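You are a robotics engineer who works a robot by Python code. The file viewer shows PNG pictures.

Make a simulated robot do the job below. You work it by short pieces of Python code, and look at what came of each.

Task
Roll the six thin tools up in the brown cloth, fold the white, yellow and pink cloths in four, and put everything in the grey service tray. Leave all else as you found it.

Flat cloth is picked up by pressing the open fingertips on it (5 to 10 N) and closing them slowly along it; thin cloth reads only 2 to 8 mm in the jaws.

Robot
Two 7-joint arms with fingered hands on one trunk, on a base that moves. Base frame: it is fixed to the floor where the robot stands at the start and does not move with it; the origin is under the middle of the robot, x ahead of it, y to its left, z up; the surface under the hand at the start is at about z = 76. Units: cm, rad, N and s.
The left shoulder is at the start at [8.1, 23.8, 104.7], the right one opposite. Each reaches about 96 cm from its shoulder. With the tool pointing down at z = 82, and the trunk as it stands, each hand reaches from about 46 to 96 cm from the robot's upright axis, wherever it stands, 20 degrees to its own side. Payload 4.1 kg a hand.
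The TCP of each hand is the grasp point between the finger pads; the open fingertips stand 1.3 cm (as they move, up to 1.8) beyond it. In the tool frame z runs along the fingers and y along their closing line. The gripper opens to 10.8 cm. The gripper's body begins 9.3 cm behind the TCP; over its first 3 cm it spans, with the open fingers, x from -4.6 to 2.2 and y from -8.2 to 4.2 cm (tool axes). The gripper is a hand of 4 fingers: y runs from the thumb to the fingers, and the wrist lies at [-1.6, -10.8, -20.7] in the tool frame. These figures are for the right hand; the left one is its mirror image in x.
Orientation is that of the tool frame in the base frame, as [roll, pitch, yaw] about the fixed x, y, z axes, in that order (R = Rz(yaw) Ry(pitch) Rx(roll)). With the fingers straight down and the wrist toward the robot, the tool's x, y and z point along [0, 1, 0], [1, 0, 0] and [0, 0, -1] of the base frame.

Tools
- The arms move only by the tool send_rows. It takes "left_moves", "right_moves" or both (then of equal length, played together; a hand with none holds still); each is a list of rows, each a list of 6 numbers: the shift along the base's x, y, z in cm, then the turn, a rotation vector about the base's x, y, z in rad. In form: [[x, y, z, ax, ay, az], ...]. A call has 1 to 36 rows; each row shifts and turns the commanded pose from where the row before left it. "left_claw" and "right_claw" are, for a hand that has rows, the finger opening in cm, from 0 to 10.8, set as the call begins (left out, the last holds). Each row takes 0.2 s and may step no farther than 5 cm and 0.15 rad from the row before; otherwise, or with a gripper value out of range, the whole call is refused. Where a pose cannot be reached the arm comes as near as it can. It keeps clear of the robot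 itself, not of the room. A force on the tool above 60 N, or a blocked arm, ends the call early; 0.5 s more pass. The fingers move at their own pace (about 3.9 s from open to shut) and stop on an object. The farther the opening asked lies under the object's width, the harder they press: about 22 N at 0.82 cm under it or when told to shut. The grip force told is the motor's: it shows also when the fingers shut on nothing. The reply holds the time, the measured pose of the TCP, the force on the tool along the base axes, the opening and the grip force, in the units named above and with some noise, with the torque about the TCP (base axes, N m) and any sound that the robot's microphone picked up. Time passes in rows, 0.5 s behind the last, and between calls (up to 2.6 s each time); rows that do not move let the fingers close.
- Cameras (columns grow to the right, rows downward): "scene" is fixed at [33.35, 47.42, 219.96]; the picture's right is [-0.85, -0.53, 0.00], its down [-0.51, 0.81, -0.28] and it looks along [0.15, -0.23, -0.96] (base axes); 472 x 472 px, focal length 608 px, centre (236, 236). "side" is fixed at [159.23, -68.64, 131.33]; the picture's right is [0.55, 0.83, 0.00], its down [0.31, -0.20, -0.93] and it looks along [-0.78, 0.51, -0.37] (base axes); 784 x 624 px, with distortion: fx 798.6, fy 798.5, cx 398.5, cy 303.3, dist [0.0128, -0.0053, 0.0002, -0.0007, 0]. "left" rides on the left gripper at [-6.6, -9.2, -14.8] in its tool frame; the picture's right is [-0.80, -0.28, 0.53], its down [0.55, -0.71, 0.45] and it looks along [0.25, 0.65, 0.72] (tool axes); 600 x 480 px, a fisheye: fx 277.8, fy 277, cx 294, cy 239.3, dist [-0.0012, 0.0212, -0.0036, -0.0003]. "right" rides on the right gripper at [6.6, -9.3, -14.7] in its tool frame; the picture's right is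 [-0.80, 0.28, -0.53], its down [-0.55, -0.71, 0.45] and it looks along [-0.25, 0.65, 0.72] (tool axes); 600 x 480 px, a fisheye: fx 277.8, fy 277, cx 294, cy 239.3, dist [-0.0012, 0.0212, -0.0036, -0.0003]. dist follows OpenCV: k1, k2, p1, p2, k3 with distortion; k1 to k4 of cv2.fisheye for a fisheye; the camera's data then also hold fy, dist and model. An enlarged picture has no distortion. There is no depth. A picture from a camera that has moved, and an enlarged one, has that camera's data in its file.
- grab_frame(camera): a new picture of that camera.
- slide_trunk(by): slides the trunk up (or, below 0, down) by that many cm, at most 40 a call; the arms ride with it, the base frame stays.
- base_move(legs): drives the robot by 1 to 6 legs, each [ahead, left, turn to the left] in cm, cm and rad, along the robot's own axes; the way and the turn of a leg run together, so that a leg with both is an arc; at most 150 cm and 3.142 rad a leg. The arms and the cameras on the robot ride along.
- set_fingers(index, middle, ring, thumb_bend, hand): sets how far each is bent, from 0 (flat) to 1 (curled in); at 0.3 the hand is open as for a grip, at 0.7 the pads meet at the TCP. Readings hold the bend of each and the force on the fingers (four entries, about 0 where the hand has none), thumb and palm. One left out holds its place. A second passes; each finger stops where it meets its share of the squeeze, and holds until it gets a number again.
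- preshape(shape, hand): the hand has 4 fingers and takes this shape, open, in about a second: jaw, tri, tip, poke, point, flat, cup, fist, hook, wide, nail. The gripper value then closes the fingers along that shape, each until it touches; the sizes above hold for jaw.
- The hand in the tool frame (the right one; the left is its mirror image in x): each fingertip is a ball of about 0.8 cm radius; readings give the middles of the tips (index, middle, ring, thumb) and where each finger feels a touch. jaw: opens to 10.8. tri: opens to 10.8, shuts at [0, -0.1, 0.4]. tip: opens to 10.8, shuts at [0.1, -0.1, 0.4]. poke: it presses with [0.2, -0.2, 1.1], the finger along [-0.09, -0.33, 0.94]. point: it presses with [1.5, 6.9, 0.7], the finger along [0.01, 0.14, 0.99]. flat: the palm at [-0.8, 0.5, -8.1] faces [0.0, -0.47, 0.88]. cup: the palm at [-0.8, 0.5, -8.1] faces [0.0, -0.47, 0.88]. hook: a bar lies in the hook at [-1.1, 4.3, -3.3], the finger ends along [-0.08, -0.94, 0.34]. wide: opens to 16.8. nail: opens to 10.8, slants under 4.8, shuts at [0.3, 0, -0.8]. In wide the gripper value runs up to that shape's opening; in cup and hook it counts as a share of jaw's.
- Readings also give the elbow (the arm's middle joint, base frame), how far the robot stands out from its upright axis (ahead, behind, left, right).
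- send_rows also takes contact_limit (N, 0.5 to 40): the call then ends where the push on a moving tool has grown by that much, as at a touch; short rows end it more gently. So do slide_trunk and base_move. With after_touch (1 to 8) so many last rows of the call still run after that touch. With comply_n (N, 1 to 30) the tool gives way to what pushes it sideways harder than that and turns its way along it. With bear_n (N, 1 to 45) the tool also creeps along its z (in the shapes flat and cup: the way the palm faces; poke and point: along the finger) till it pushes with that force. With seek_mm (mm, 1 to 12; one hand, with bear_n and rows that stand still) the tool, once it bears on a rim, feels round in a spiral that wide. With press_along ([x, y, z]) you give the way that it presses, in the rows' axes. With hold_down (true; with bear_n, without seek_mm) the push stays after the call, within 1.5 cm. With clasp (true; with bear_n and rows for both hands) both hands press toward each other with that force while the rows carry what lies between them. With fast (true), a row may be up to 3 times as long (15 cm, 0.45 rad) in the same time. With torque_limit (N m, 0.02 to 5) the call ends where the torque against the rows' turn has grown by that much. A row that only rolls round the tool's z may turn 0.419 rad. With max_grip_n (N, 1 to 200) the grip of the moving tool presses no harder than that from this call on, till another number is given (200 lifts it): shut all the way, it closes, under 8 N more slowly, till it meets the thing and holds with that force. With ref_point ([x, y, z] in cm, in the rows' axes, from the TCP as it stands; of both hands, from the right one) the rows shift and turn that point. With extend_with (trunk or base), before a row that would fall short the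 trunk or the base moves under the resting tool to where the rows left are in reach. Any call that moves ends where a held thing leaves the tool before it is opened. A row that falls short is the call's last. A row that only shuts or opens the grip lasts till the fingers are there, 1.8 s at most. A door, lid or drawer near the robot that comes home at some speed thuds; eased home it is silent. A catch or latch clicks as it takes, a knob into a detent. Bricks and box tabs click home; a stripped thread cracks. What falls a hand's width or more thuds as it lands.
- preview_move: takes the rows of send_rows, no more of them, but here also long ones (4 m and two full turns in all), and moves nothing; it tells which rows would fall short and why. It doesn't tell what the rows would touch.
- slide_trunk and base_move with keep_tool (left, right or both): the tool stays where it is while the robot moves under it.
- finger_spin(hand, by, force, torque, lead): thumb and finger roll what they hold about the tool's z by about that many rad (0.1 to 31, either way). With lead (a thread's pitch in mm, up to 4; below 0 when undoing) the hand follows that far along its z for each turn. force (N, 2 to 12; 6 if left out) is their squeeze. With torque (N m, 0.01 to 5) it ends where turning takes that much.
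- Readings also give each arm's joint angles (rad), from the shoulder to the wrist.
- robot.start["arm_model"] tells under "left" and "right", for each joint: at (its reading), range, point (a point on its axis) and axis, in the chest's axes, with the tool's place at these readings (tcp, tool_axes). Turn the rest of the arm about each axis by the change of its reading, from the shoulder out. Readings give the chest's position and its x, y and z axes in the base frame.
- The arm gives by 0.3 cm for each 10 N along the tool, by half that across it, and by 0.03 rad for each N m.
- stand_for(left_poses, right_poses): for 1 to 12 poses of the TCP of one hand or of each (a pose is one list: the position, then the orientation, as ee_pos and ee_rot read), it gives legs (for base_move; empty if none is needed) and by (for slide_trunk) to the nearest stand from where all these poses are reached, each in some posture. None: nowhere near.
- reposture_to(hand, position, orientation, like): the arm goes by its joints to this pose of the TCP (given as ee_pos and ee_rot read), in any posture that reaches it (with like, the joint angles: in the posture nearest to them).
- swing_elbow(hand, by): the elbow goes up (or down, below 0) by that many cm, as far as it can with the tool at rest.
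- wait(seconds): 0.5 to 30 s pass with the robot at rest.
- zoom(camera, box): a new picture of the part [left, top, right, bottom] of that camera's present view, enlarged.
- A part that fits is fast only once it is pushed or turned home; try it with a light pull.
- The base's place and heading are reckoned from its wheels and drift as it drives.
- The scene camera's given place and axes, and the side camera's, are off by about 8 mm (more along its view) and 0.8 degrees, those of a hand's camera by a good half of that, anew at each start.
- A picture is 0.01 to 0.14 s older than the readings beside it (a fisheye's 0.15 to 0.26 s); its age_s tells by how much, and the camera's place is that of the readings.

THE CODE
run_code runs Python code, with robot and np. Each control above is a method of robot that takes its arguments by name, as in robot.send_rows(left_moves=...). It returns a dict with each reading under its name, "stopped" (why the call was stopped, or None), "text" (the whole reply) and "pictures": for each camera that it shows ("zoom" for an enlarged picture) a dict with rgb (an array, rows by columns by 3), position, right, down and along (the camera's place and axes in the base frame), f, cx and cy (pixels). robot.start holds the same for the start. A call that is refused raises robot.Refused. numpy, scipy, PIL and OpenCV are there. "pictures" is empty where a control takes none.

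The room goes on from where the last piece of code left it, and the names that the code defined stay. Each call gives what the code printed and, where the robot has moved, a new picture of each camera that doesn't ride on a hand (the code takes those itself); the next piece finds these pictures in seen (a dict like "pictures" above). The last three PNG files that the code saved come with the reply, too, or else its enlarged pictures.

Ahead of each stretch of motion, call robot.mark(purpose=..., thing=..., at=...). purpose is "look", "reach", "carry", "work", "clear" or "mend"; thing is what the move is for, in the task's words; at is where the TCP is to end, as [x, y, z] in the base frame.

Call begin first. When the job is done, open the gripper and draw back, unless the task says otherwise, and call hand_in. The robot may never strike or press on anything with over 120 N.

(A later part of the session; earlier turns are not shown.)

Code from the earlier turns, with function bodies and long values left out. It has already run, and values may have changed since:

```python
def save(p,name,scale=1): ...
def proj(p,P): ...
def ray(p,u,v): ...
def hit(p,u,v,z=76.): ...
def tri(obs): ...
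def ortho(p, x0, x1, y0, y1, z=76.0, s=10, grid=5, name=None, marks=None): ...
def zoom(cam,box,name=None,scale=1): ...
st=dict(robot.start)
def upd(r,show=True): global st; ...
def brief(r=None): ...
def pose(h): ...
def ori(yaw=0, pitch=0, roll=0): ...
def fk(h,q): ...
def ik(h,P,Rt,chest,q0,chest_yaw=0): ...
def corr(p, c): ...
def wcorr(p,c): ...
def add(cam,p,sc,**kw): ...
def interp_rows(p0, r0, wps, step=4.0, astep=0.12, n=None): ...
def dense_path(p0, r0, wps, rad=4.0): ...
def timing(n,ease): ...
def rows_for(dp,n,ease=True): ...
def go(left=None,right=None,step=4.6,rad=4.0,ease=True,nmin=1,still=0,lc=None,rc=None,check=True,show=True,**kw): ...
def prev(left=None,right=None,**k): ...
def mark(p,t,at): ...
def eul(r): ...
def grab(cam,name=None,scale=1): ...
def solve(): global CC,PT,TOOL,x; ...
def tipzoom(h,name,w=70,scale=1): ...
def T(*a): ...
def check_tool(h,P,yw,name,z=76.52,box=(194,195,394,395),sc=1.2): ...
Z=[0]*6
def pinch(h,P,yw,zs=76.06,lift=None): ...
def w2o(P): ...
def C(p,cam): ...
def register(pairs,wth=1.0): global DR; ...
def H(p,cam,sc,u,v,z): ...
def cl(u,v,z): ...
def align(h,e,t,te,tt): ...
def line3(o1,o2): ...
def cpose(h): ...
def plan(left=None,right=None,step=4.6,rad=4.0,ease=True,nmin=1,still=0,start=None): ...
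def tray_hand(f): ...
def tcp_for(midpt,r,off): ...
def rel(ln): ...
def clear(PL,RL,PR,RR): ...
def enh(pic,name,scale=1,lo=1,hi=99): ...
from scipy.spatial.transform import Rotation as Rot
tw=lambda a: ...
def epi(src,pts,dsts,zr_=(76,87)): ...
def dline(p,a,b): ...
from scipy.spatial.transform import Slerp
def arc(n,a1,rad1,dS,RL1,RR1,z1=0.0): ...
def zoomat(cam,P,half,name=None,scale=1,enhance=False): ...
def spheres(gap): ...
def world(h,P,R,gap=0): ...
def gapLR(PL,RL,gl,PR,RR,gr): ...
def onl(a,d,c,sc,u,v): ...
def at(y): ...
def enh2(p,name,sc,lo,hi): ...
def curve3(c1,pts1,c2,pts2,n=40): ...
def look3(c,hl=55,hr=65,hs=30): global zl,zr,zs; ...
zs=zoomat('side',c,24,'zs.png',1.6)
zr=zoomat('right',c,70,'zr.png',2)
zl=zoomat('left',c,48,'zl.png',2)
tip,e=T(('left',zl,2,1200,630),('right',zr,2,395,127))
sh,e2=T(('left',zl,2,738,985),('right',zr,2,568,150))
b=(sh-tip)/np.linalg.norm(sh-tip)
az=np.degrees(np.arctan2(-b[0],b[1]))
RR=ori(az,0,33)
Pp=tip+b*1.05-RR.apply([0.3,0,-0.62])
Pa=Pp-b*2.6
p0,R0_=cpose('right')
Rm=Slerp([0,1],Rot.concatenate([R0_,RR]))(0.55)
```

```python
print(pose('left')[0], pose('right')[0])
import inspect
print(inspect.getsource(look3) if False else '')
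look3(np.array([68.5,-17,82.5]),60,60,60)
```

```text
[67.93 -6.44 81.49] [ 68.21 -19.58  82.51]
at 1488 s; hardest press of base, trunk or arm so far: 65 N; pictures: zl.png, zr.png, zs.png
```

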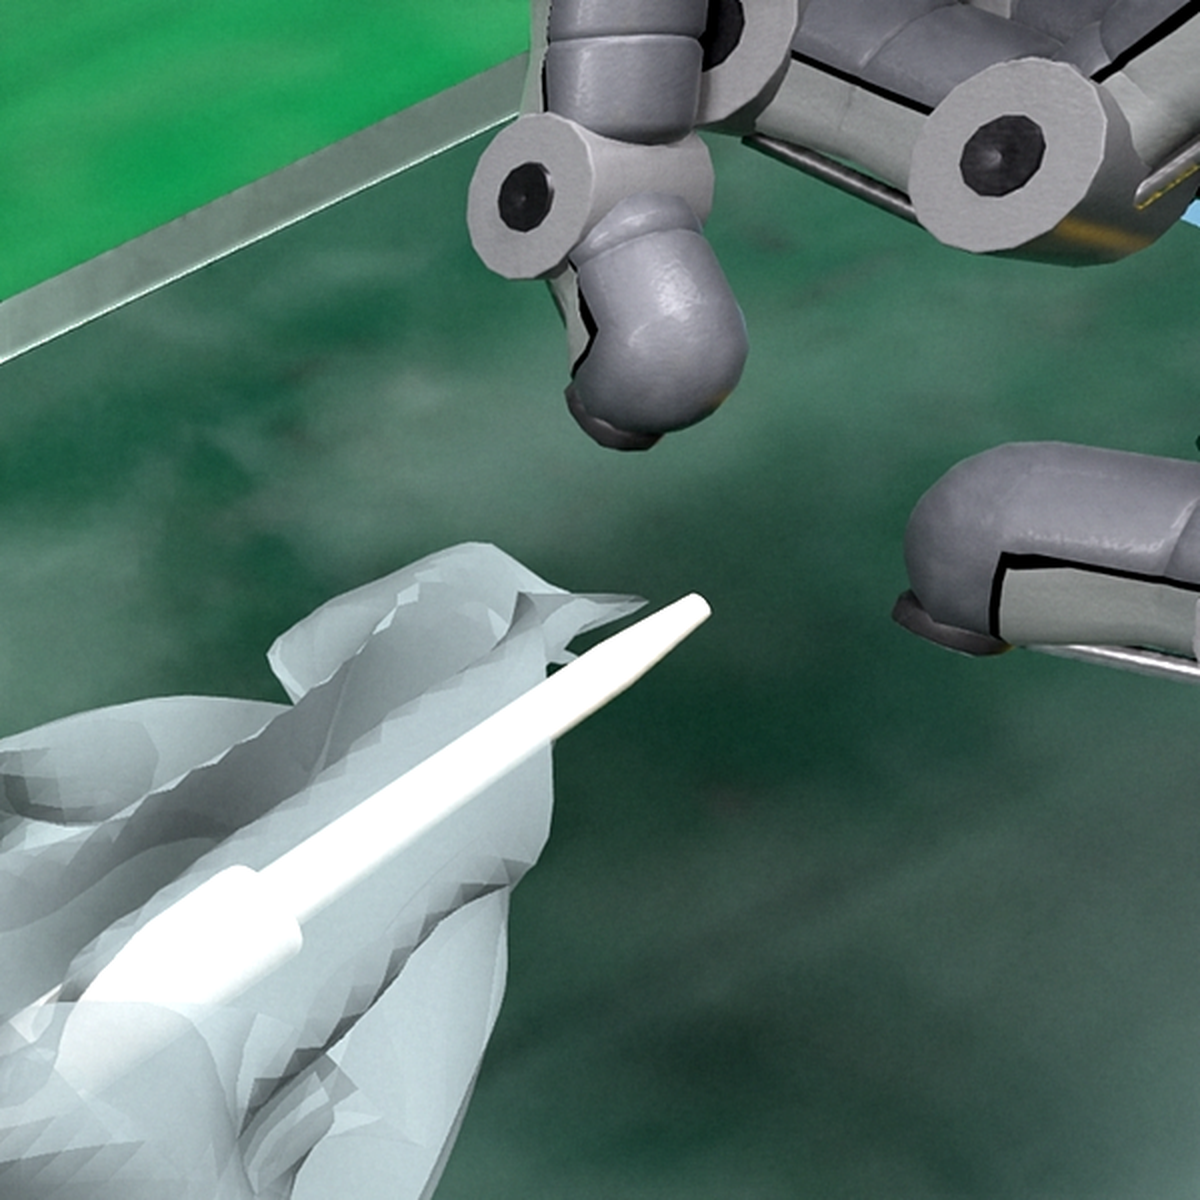

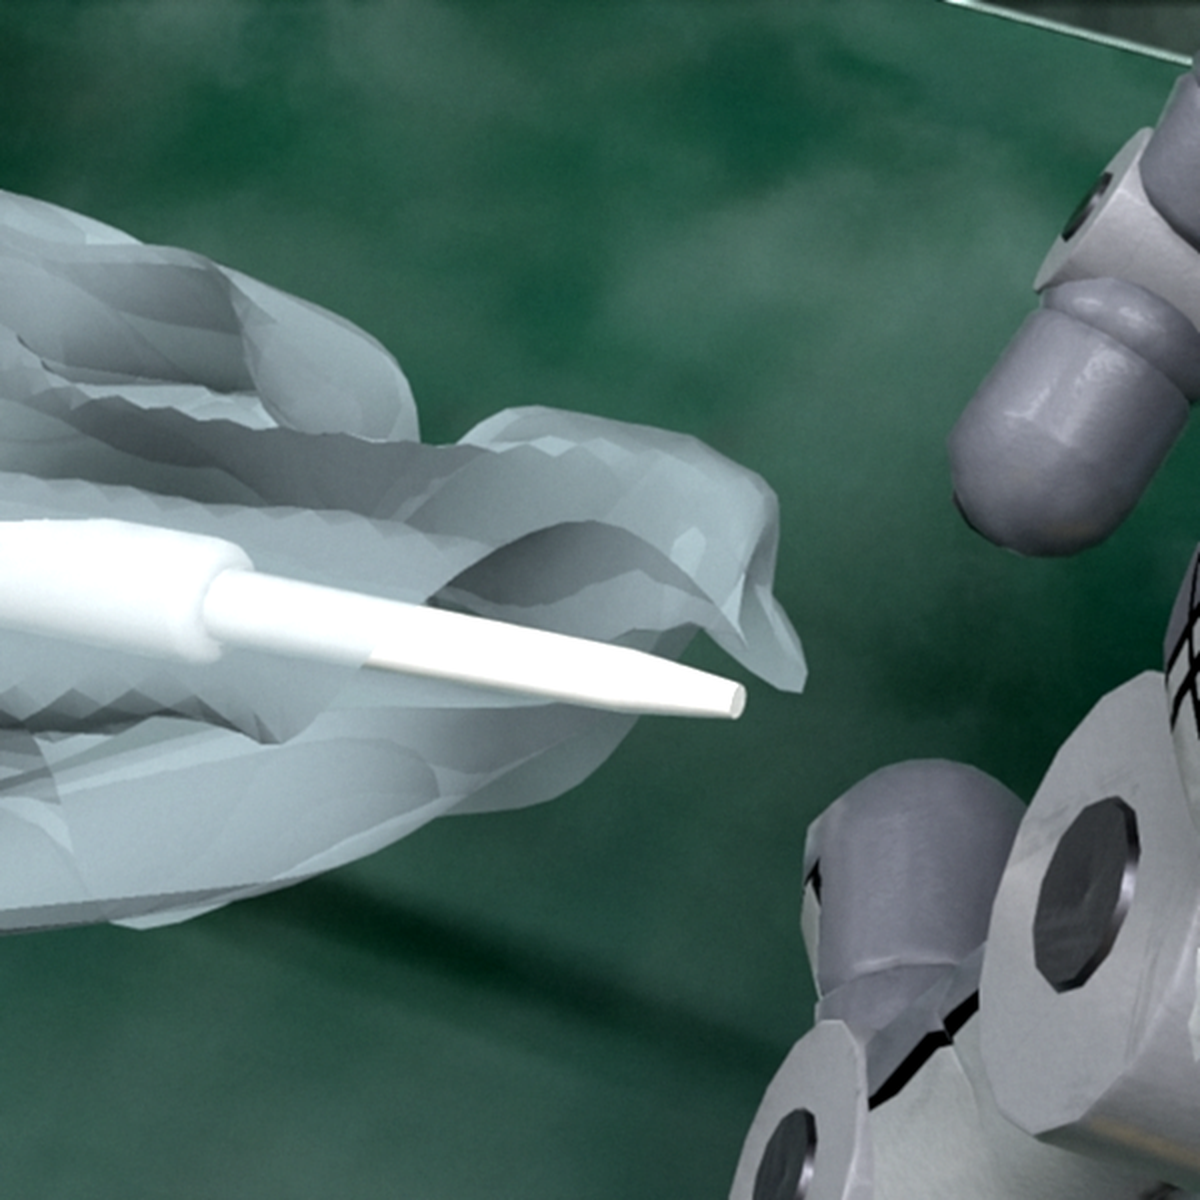

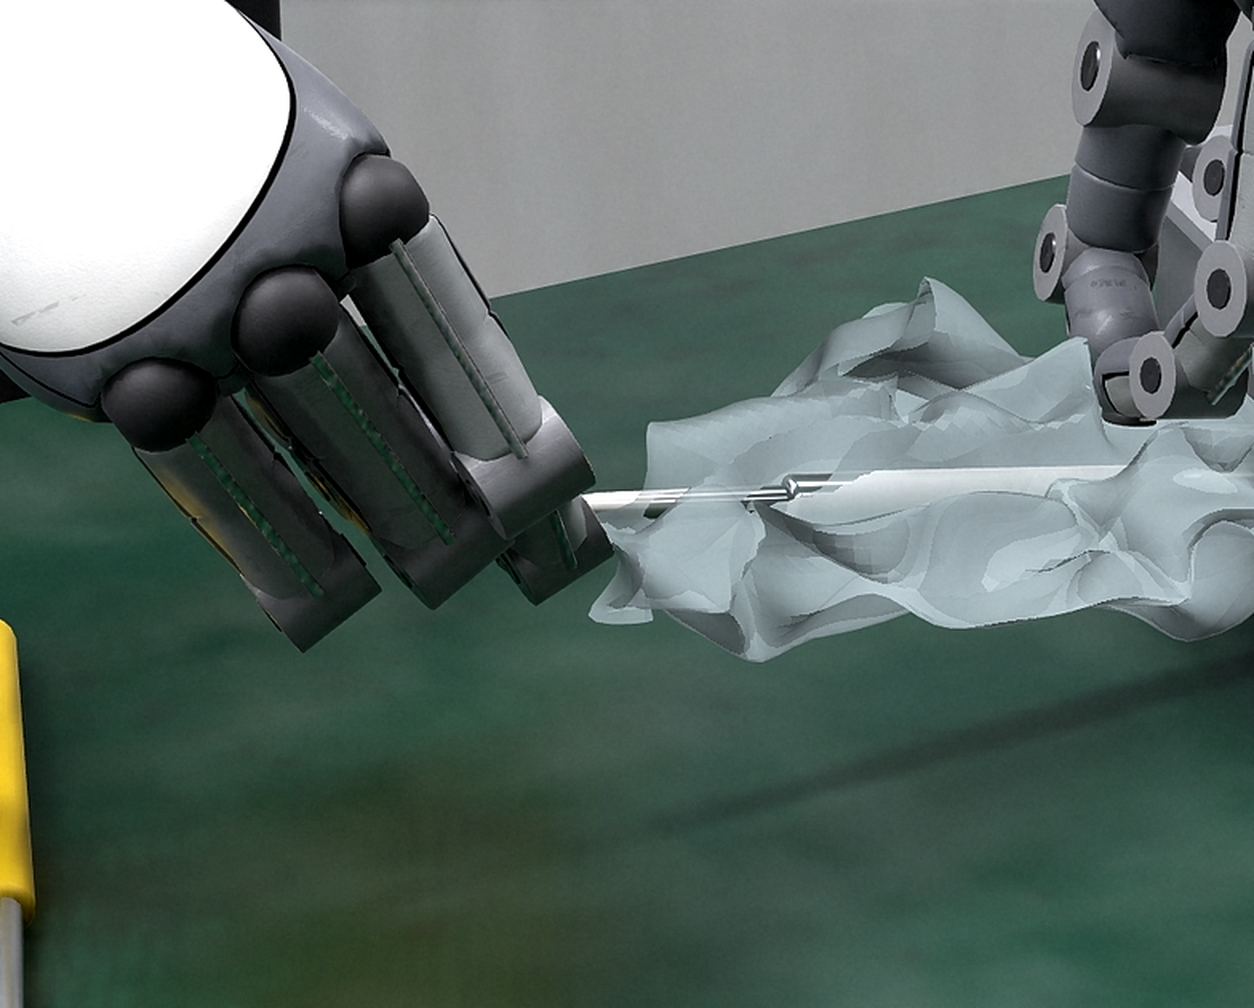

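```python
tip,r1=T(('left',zl,2,702,603),('right',zr,2,738,701))
sh,r2=T(('left',zl,2,272,902),('right',zr,2,222,603),('side',zs,1.6,793,487))
print(tip,r1,sh,r2,np.linalg.norm(sh-tip))
b=(sh-tip)/np.linalg.norm(sh-tip); print(b, np.degrees(np.arctan2(-b[0],b[1])), np.degrees(np.arcsin(b[2])))
# flap corner
fc,r3=T(('left',zl,2,650,600),('right',zr,2,803,690)); print('flap',fc,r3)
print({k:v for k,v in st.items() if 'right' in k and ('tip' in k or 'open' in k or 'grip' in k)})
```

```text
[ 67.62 -18.2   82.8 ] [0.06 0.06] [ 67.86 -13.67  81.71] [0.13 0.1  0.2 ] 4.66546889390552
[ 0.05144177  0.9709635  -0.23363139] -3.0327026161769113 -13.51096184714717
flap [ 68.28 -18.43  82.12] [0.1 0.1]
{'right_fingertips': [[0.28, 1.79, -0.74], [-1.03, -0.5, -5.05], [-2.73, -0.77, -5.99], [0.13, -1.86, -0.9]]}
at 1488 s; hardest press of base, trunk or arm so far: 65 N; pictures: none, as the robot has not moved
```

```python
for a,bb in [((480,543),(775,490)),((520,592),(765,560)),((555,660),(700,625)),((405,597),(690,540)),((272,655),(520,407)),((552,790),(550,800)),((535,860),(450,812))]:
    print(a,bb,T(('left',zl,2,*a),('right',zr,2,*bb)))
zs2=zoomat('side',np.array([68,-17,82]),35,'zs2.png',1.6)
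zc=zoomat('scene',np.array([68,-15,82]),40,'zc.png',2)
```

```text
(480, 543) (775, 490) (array([ 69.71, -17.68,  82.34]), array([0.03, 0.03]))
(520, 592) (765, 560) (array([ 69.23, -17.75,  82.03]), array([0., 0.]))
(555, 660) (700, 625) (array([ 68.5 , -17.47,  81.95]), array([0.06, 0.06]))
(405, 597) (690, 540) (array([ 69.68, -16.99,  81.8 ]), array([0.26, 0.26]))
(272, 655) (520, 407) (array([ 69.9, -15.4,  82.2]), array([0.02, 0.02]))
(552, 790) (550, 800) (array([ 67.38, -16.72,  81.33]), array([0.21, 0.21]))
(535, 860) (450, 812) (array([ 66.95, -16.07,  81.34]), array([0.12, 0.12]))
at 1491 s; hardest press of base, trunk or arm so far: 65 N; pictures: zs2.png, zc.png
```

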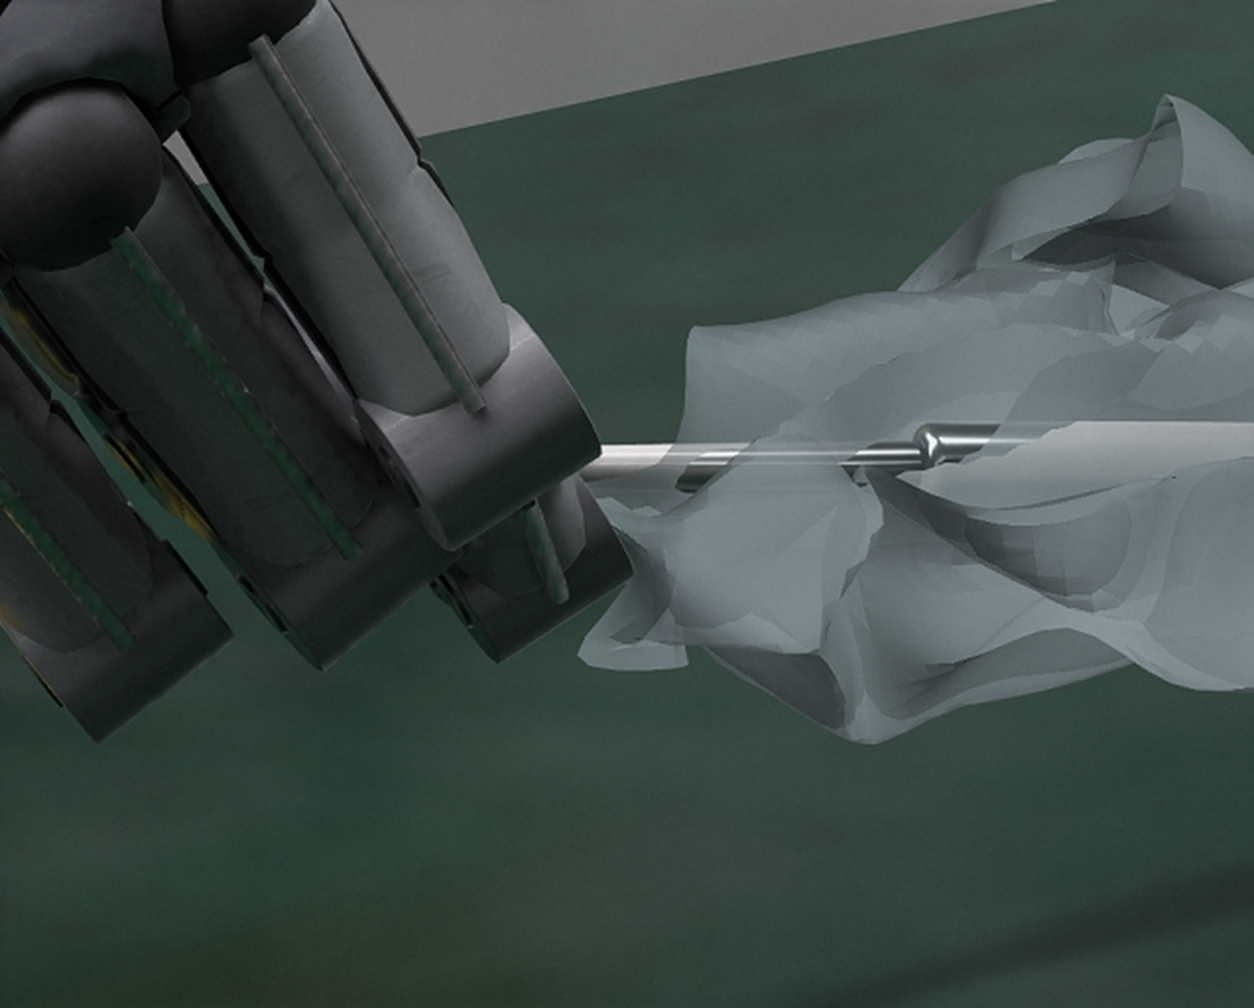

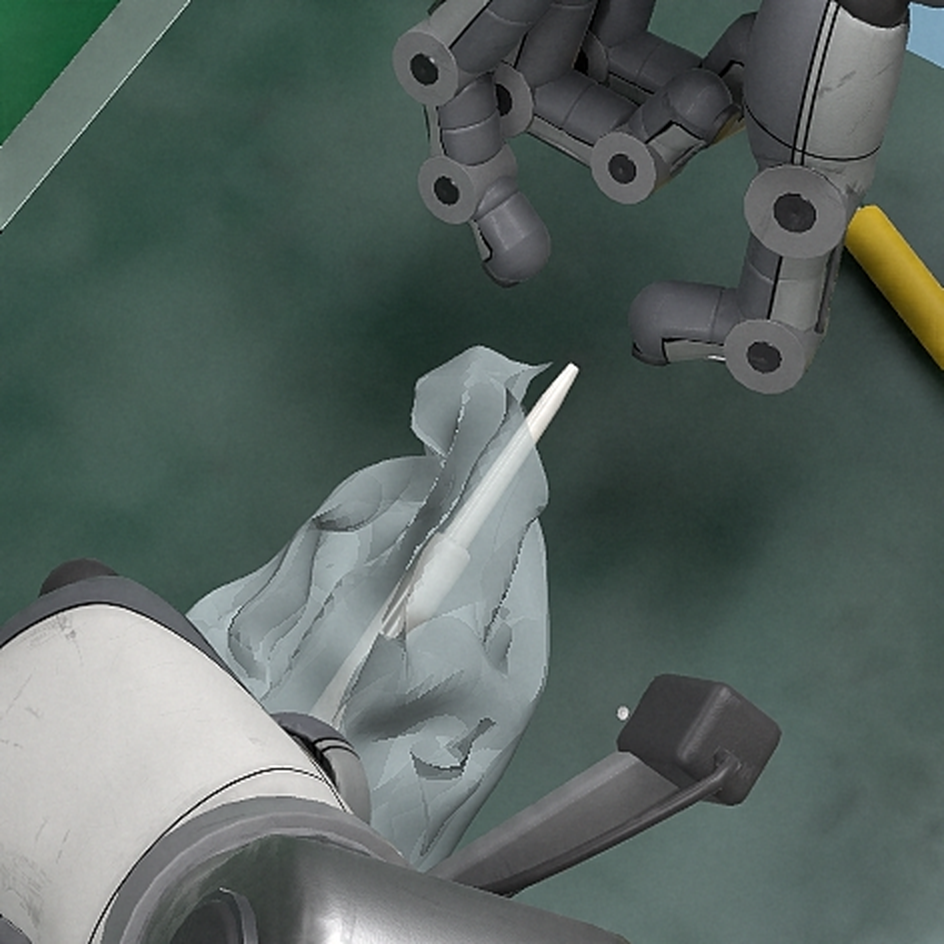

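```python
az=np.degrees(np.arctan2(-b[0],b[1]))
RR=Rot.from_rotvec(-np.array([0,1,0])*np.radians(20))*ori(az,0,33)
print(RR.as_matrix().round(2))
Pp=tip+b*1.1-RR.apply([0.3,0,-0.62])
print(Pp, 'wrist',Pp+RR.apply([-1.6,-10.8,-20.7]))
PL,RL=cpose('left')
print(gapLR(PL,RL,0,Pp,RR,2.1))
film=np.array([[68.28,-18.43,82.12],[69.71,-17.68,82.34],[69.23,-17.75,82.03],[68.5,-17.47,81.95],[69.9,-15.4,82.2],[67.38,-16.72,81.33],[66.95,-16.07,81.34]])
print(RR.inv().apply(film-Pp).round(2))
print(prev(right=[(Pp-b*1.6,RR),(Pp,RR)]))
```

```text
[[-0.14  0.94  0.31]
 [ 0.84 -0.05  0.54]
 [ 0.53  0.34 -0.78]]
[ 67.91459064 -17.04598567  81.90240762] wrist [ 51.51332998 -29.07283395  93.48012627]
(8.7, 1, 0)
[[-1.1   0.49 -0.81]
 [-0.56  1.87 -0.12]
 [-0.71  1.32 -0.07]
 [-0.41  0.59 -0.08]
 [ 1.25  1.88  1.29]
 [ 0.05 -0.71  0.45]
 [ 0.66 -1.15  0.67]]
every row is in reach
right fingertips at the last pose, as now bent (base frame): [[69.4, -17.3, 83.2], [66.1, -20.6, 85.2], [65.8, -22.5, 85.0], [65.8, -17.3, 82.0]]
None
at 1494 s; hardest press of base, trunk or arm so far: 65 N; pictures: scene, side
```

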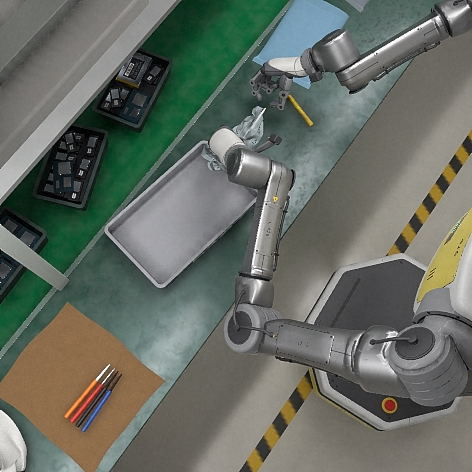

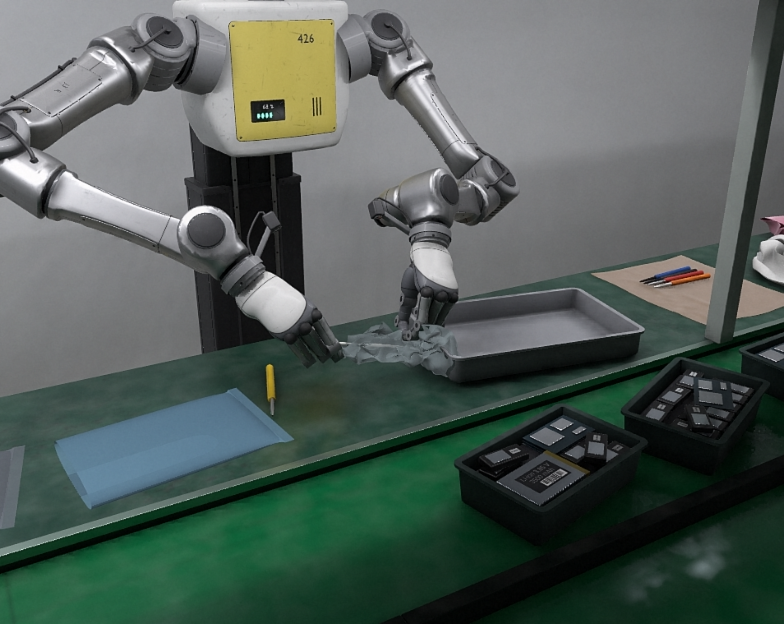

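```python
Pp=tip+b*1.25-RR.apply([0.3,0,-0.62])
mark('reach','silver tool',Pp)
go(right=[(Pp-b*1.8+[0,0,0.15],RR),(Pp,RR)],left=[cpose('left')],step=0.6,rad=0.07,lc=0,rc=2.1,still=2)
look3(np.array([67.7,-17,82.5]),60,60,50)
```

```text
t=1499.5 stopped=None
 L p=[67.93, -6.43, 81.49] r=[3.14, 0.353, 1.39] F=[-1.2, -0.2, -0.7] gap=0.0 g=22.2 elb=[39.0, 31.3, 94.0]
 R p=[67.92, -16.82, 81.93] r=[2.733, -0.556, 1.736] F=[1.0, -3.3, -1.2] gap=2.12 g=0.0 elb=[25.7, -50.7, 96.3]
at 1503 s; hardest press of base, trunk or arm so far: 65 N; pictures: scene, side, zl.png, zr.png, zs.png
```

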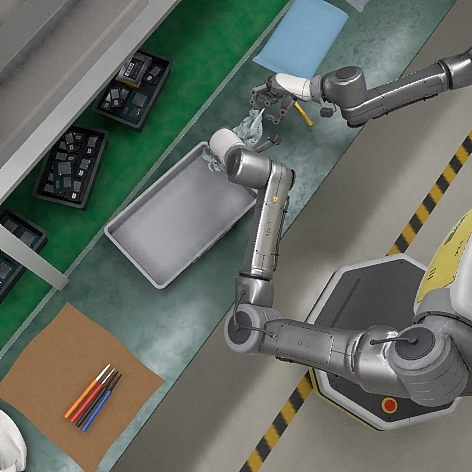

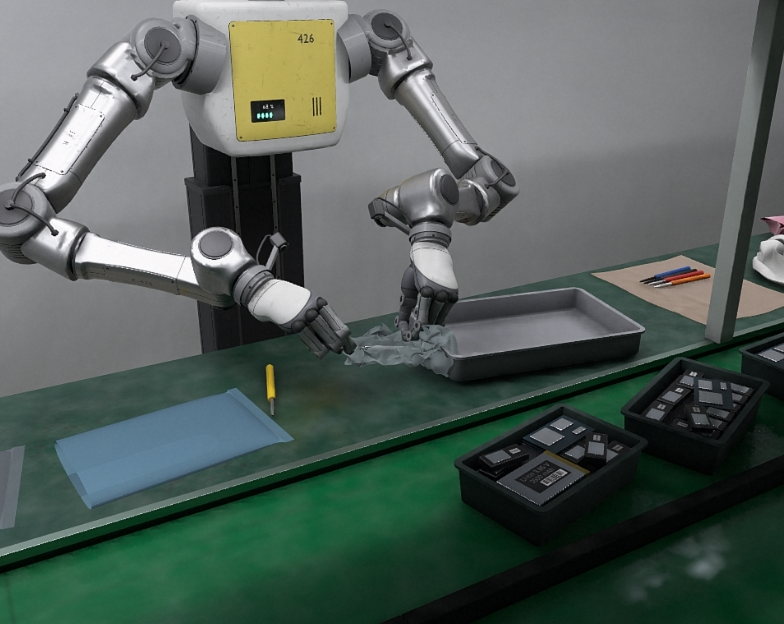

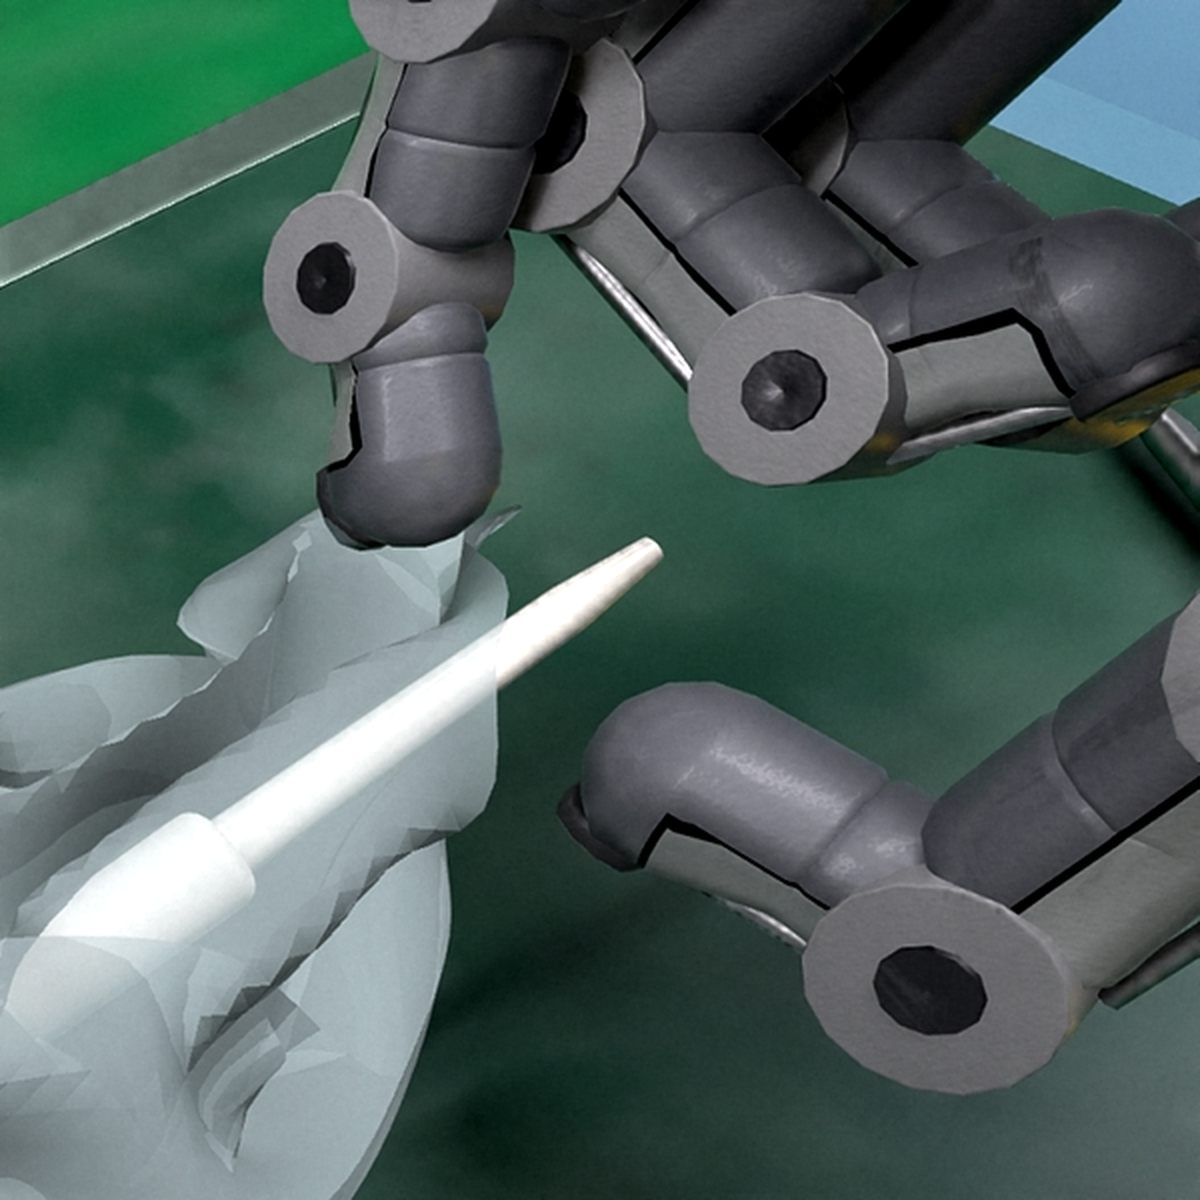

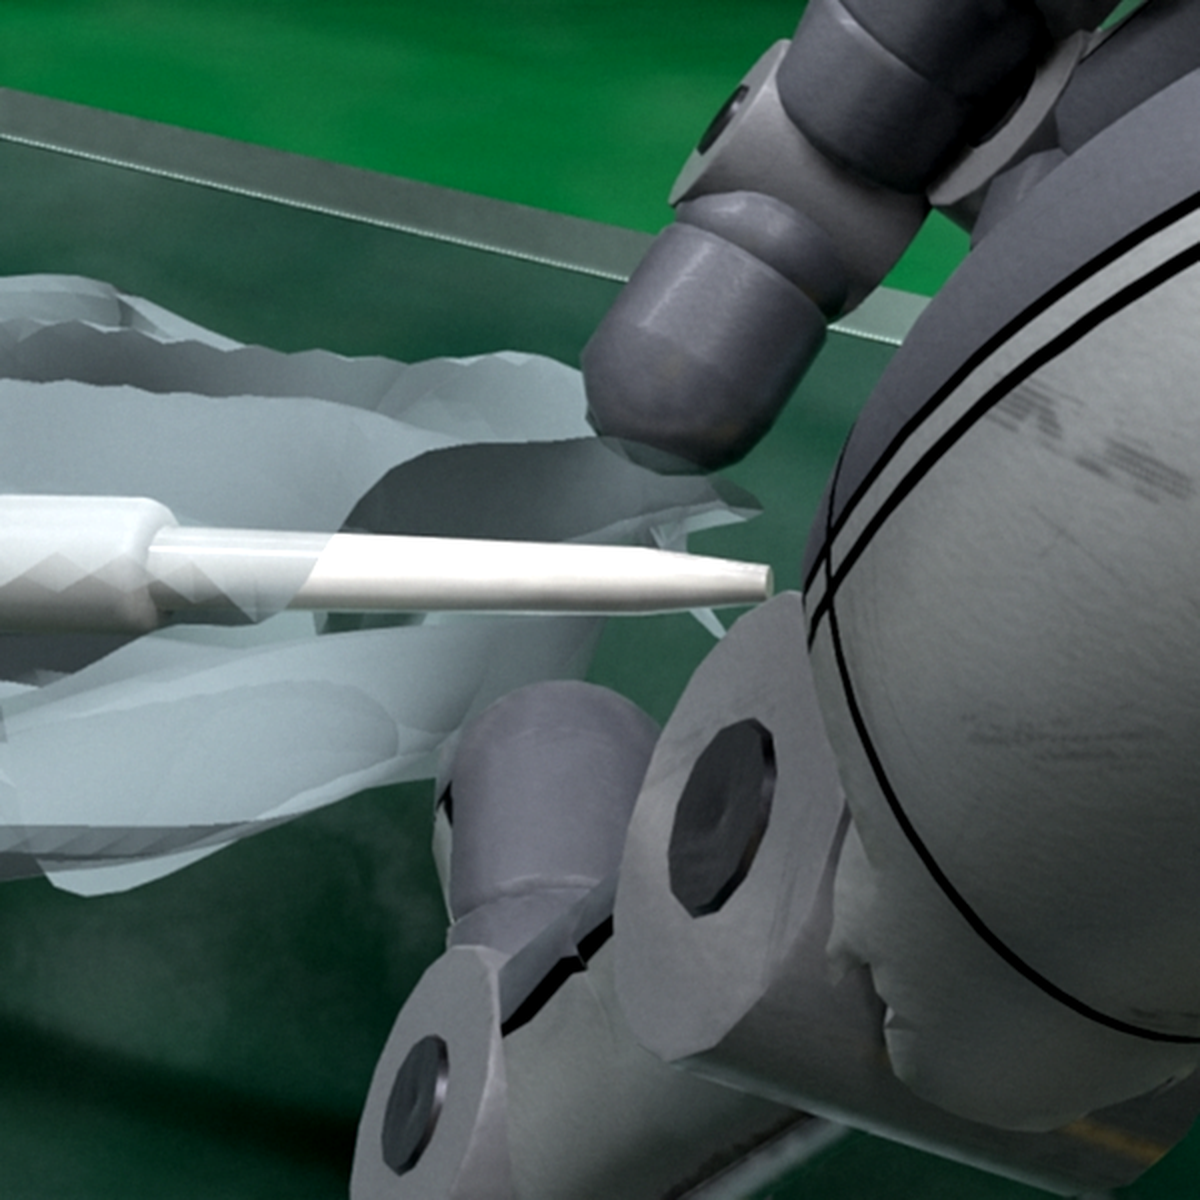

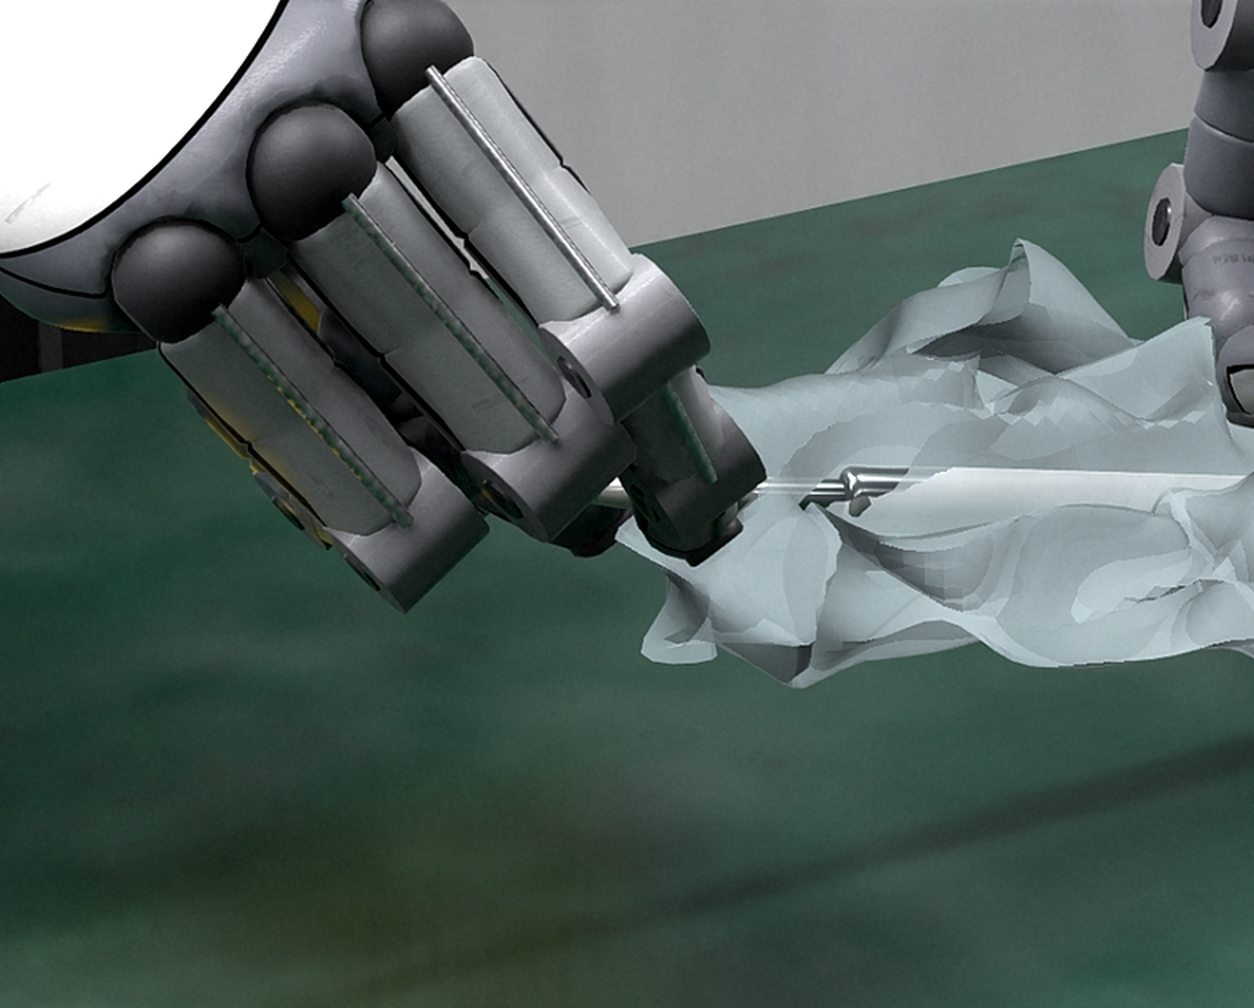

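```python
P,R=pose('right')
tip,r1=T(('left',zl,2,652,547),('right',zr,2,768,583))
sh,r2=T(('left',zl,2,232,848),('right',zr,2,165,565),('side',zs,1.6,853,485))
print(tip,r1,sh,r2)
b=(sh-tip)/np.linalg.norm(sh-tip)
print('tool frame tip',R.inv().apply(tip-P).round(2),'b',R.inv().apply(b).round(2))
out=curve3(('left',zl,2),[(465,828),(490,800),(497,740),(497,690),(500,630),(507,590),(485,558),(465,545),(520,508)],('right',zr,2),[(262,622),(300,570),(340,520),(385,475),(430,453),(500,442),(600,437),(660,450),(720,482),(762,510)],30)
print(out)
```

```text
[ 67.44 -18.15  83.  ] [0.05 0.05] [ 67.65 -13.68  81.89] [0.16 0.13 0.27]
tool frame tip [-0.48 -0.02 -1.71] b [ 0.68 -0.09  0.73]
(465, 828) [ 66.17 -15.    82.78] [0. 0.] [263. 620.]
(490, 800) [ 66.12 -15.16  83.11] [0. 0.] [286. 590.]
(497, 740) [ 66.36 -15.38  83.48] [0. 0.] [333. 529.]
(497, 690) [ 66.62 -15.59  83.71] [0. 0.] [377. 483.]
(500, 630) [ 67.05 -16.    83.79] [0. 0.] [457. 449.]
(507, 590) [ 67.4  -16.4   83.72] [0. 0.] [528. 441.]
(485, 558) [ 67.96 -16.73  83.45] [0. 0.] [590. 438.]
(465, 545) [ 68.34 -16.89  83.21] [0. 0.] [621. 441.]
(520, 508) [ 68.6  -17.82  82.8 ] [0.05 0.05] [745. 498.]
[[ 66.17 -15.    82.78]
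 [ 66.12 -15.16  83.11]
 [ 66.36 -15.38  83.48]
 [ 66.62 -15.59  83.71]
 [ 67.05 -16.    83.79]
 [ 67.4  -16.4   83.72]
 [ 67.96 -16.73  83.45]
 [ 68.34 -16.89  83.21]
 [ 68.6  -17.82  82.8 ]]
at 1503 s; hardest press of base, trunk or arm so far: 65 N; pictures: none, as the robot has not moved
```

```python
P,R=cpose('right')
RR=Rot.from_rotvec(-b*np.radians(30))*R
print(RR.as_matrix().round(2), RR.inv().apply(b).round(2))
Pp=tip+b*0.95-RR.apply([0.3,0.15,-0.62])
print(Pp,'wrist',Pp+RR.apply([-1.6,-10.8,-20.7]))
Pb=Pp-b*2.2
print(prev(right=[(P-b*2.2,R),(Pb,RR),(Pp,RR)]))
q=np.array(st['right_joints']) if 'right_joints' in st else None
print(q,[k for k in st if 'right' in k])
```

```text
[[-0.47  0.66  0.59]
 [ 0.81  0.06  0.58]
 [ 0.35  0.75 -0.56]] [ 0.68 -0.09  0.73]
[ 67.89102601 -17.11812565  82.20705867] wrist [ 49.40212869 -31.16893591  85.10971376]
every row is in reach
right fingertips at the last pose, as now bent (base frame): [[68.6, -17.3, 84.1], [65.1, -20.9, 84.4], [65.2, -22.9, 84.1], [66.1, -17.7, 81.3]]
None
None ['right_ee_pos', 'right_ee_rot', 'right_wrist_force', 'right_torque', 'right_finger_gap', 'right_grasp_force', 'right_shape', 'right_bend', 'right_finger forces', 'right_fingertips', 'right_joint angles', 'right_elbow', "right joints allow a turn about the tool's z of", 'right_mean force', 'right_touch', 'stopped in row 5 (right hand)', 'stopped in row 13 (right hand)', 'the right forearm leant on something, up to 66 N', 'stopped in row 10 (right hand)', 'right_still pressing with', 'stopped in row 6 (right hand)', 'stopped in row 8 (right hand)', 'right hand out of reach, approached as far as the arm can', 'stopped in row 1 (right hand)']
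at 1505 s; hardest press of base, trunk or arm so far: 65 N; pictures: scene, side
```

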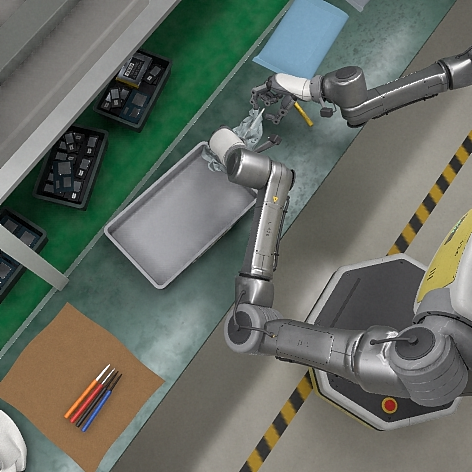

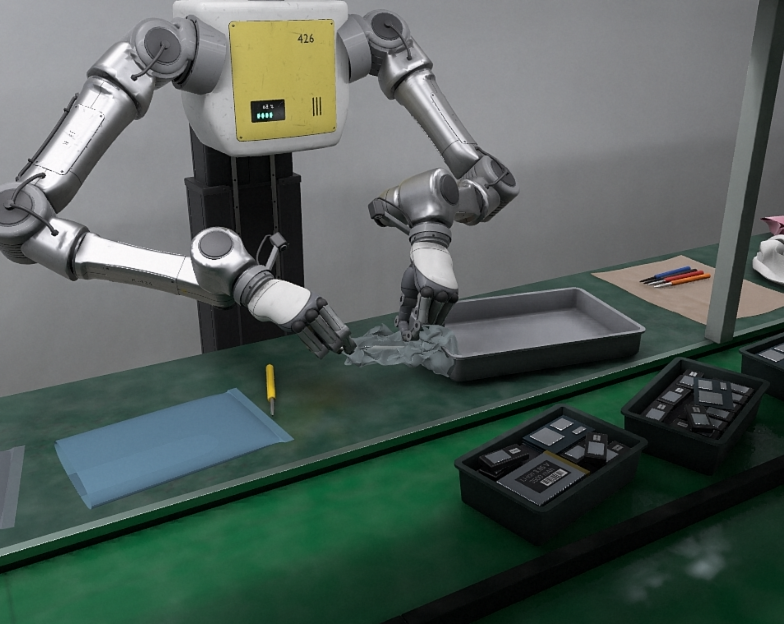

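```python
def ori_shaft(b,theta,phi):
    e=np.cross(b,[0,0,1.]); e/=np.linalg.norm(e)   # horizontal, +x side
    u=np.cross(e,b)
    th=np.radians(theta); ph=np.radians(phi)
    y=np.cos(th)*e+np.sin(th)*u
    n=np.sin(th)*e-np.cos(th)*u
    z=np.cos(ph)*b+np.sin(ph)*n
    return Rot.from_matrix(np.c_[np.cross(y,z),y,z])
RR=ori_shaft(b,48,55)
Pp=tip+b*0.95-RR.apply([0.25,0.15,-0.68])
print(RR.as_matrix().round(2),Pp,'wrist',Pp+RR.apply([-1.6,-10.8,-20.7]))
Pb=Pp-b*2.2
print(gapLR(*cpose('left'),0,Pp,RR,1.2))
mark('reach','silver tool',Pp)
go(right=[(P-b*2.3,R)],left=[cpose('left')],step=0.8,lc=0)
go(right=[(Pb,RR)],left=[cpose('left')],step=0.8,rad=0.1,lc=0,rc=1.25,still=2)
look3(np.array([67.7,-17.5,82.8]),55,55,50)
```

```text
[[-0.38  0.68  0.63]
 [ 0.91  0.15  0.4 ]
 [ 0.18  0.72 -0.67]] [ 67.90483253 -17.20859486  82.16360857] wrist [ 48.21030562 -28.44115538  87.96405631]
(8.7, 1, 1)
t=1506.6 stopped=None
 L p=[67.93, -6.44, 81.49] r=[3.142, 0.354, 1.391] F=[-1.1, -0.4, -0.9] gap=0.0 g=21.9 elb=[39.0, 31.3, 94.0]
 R p=[67.78, -19.06, 82.55] r=[2.733, -0.556, 1.736] F=[2.0, -0.7, -1.7] gap=2.12 g=0.0 elb=[24.9, -52.1, 97.5]
t=1509.8 stopped=None
 L p=[67.93, -6.44, 81.49] r=[3.142, 0.354, 1.391] F=[-0.9, -0.5, -0.7] gap=0.0 g=21.5 elb=[39.0, 31.3, 94.0]
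 R p=[67.81, -19.33, 82.57] r=[2.318, -0.17, 1.97] F=[-0.4, -0.5, -3.2] gap=1.26 g=0.1 elb=[17.1, -43.71, 87.1]
at 1513 s; hardest press of base, trunk or arm so far: 65 N; pictures: scene, side, zl.png, zr.png, zs.png
```

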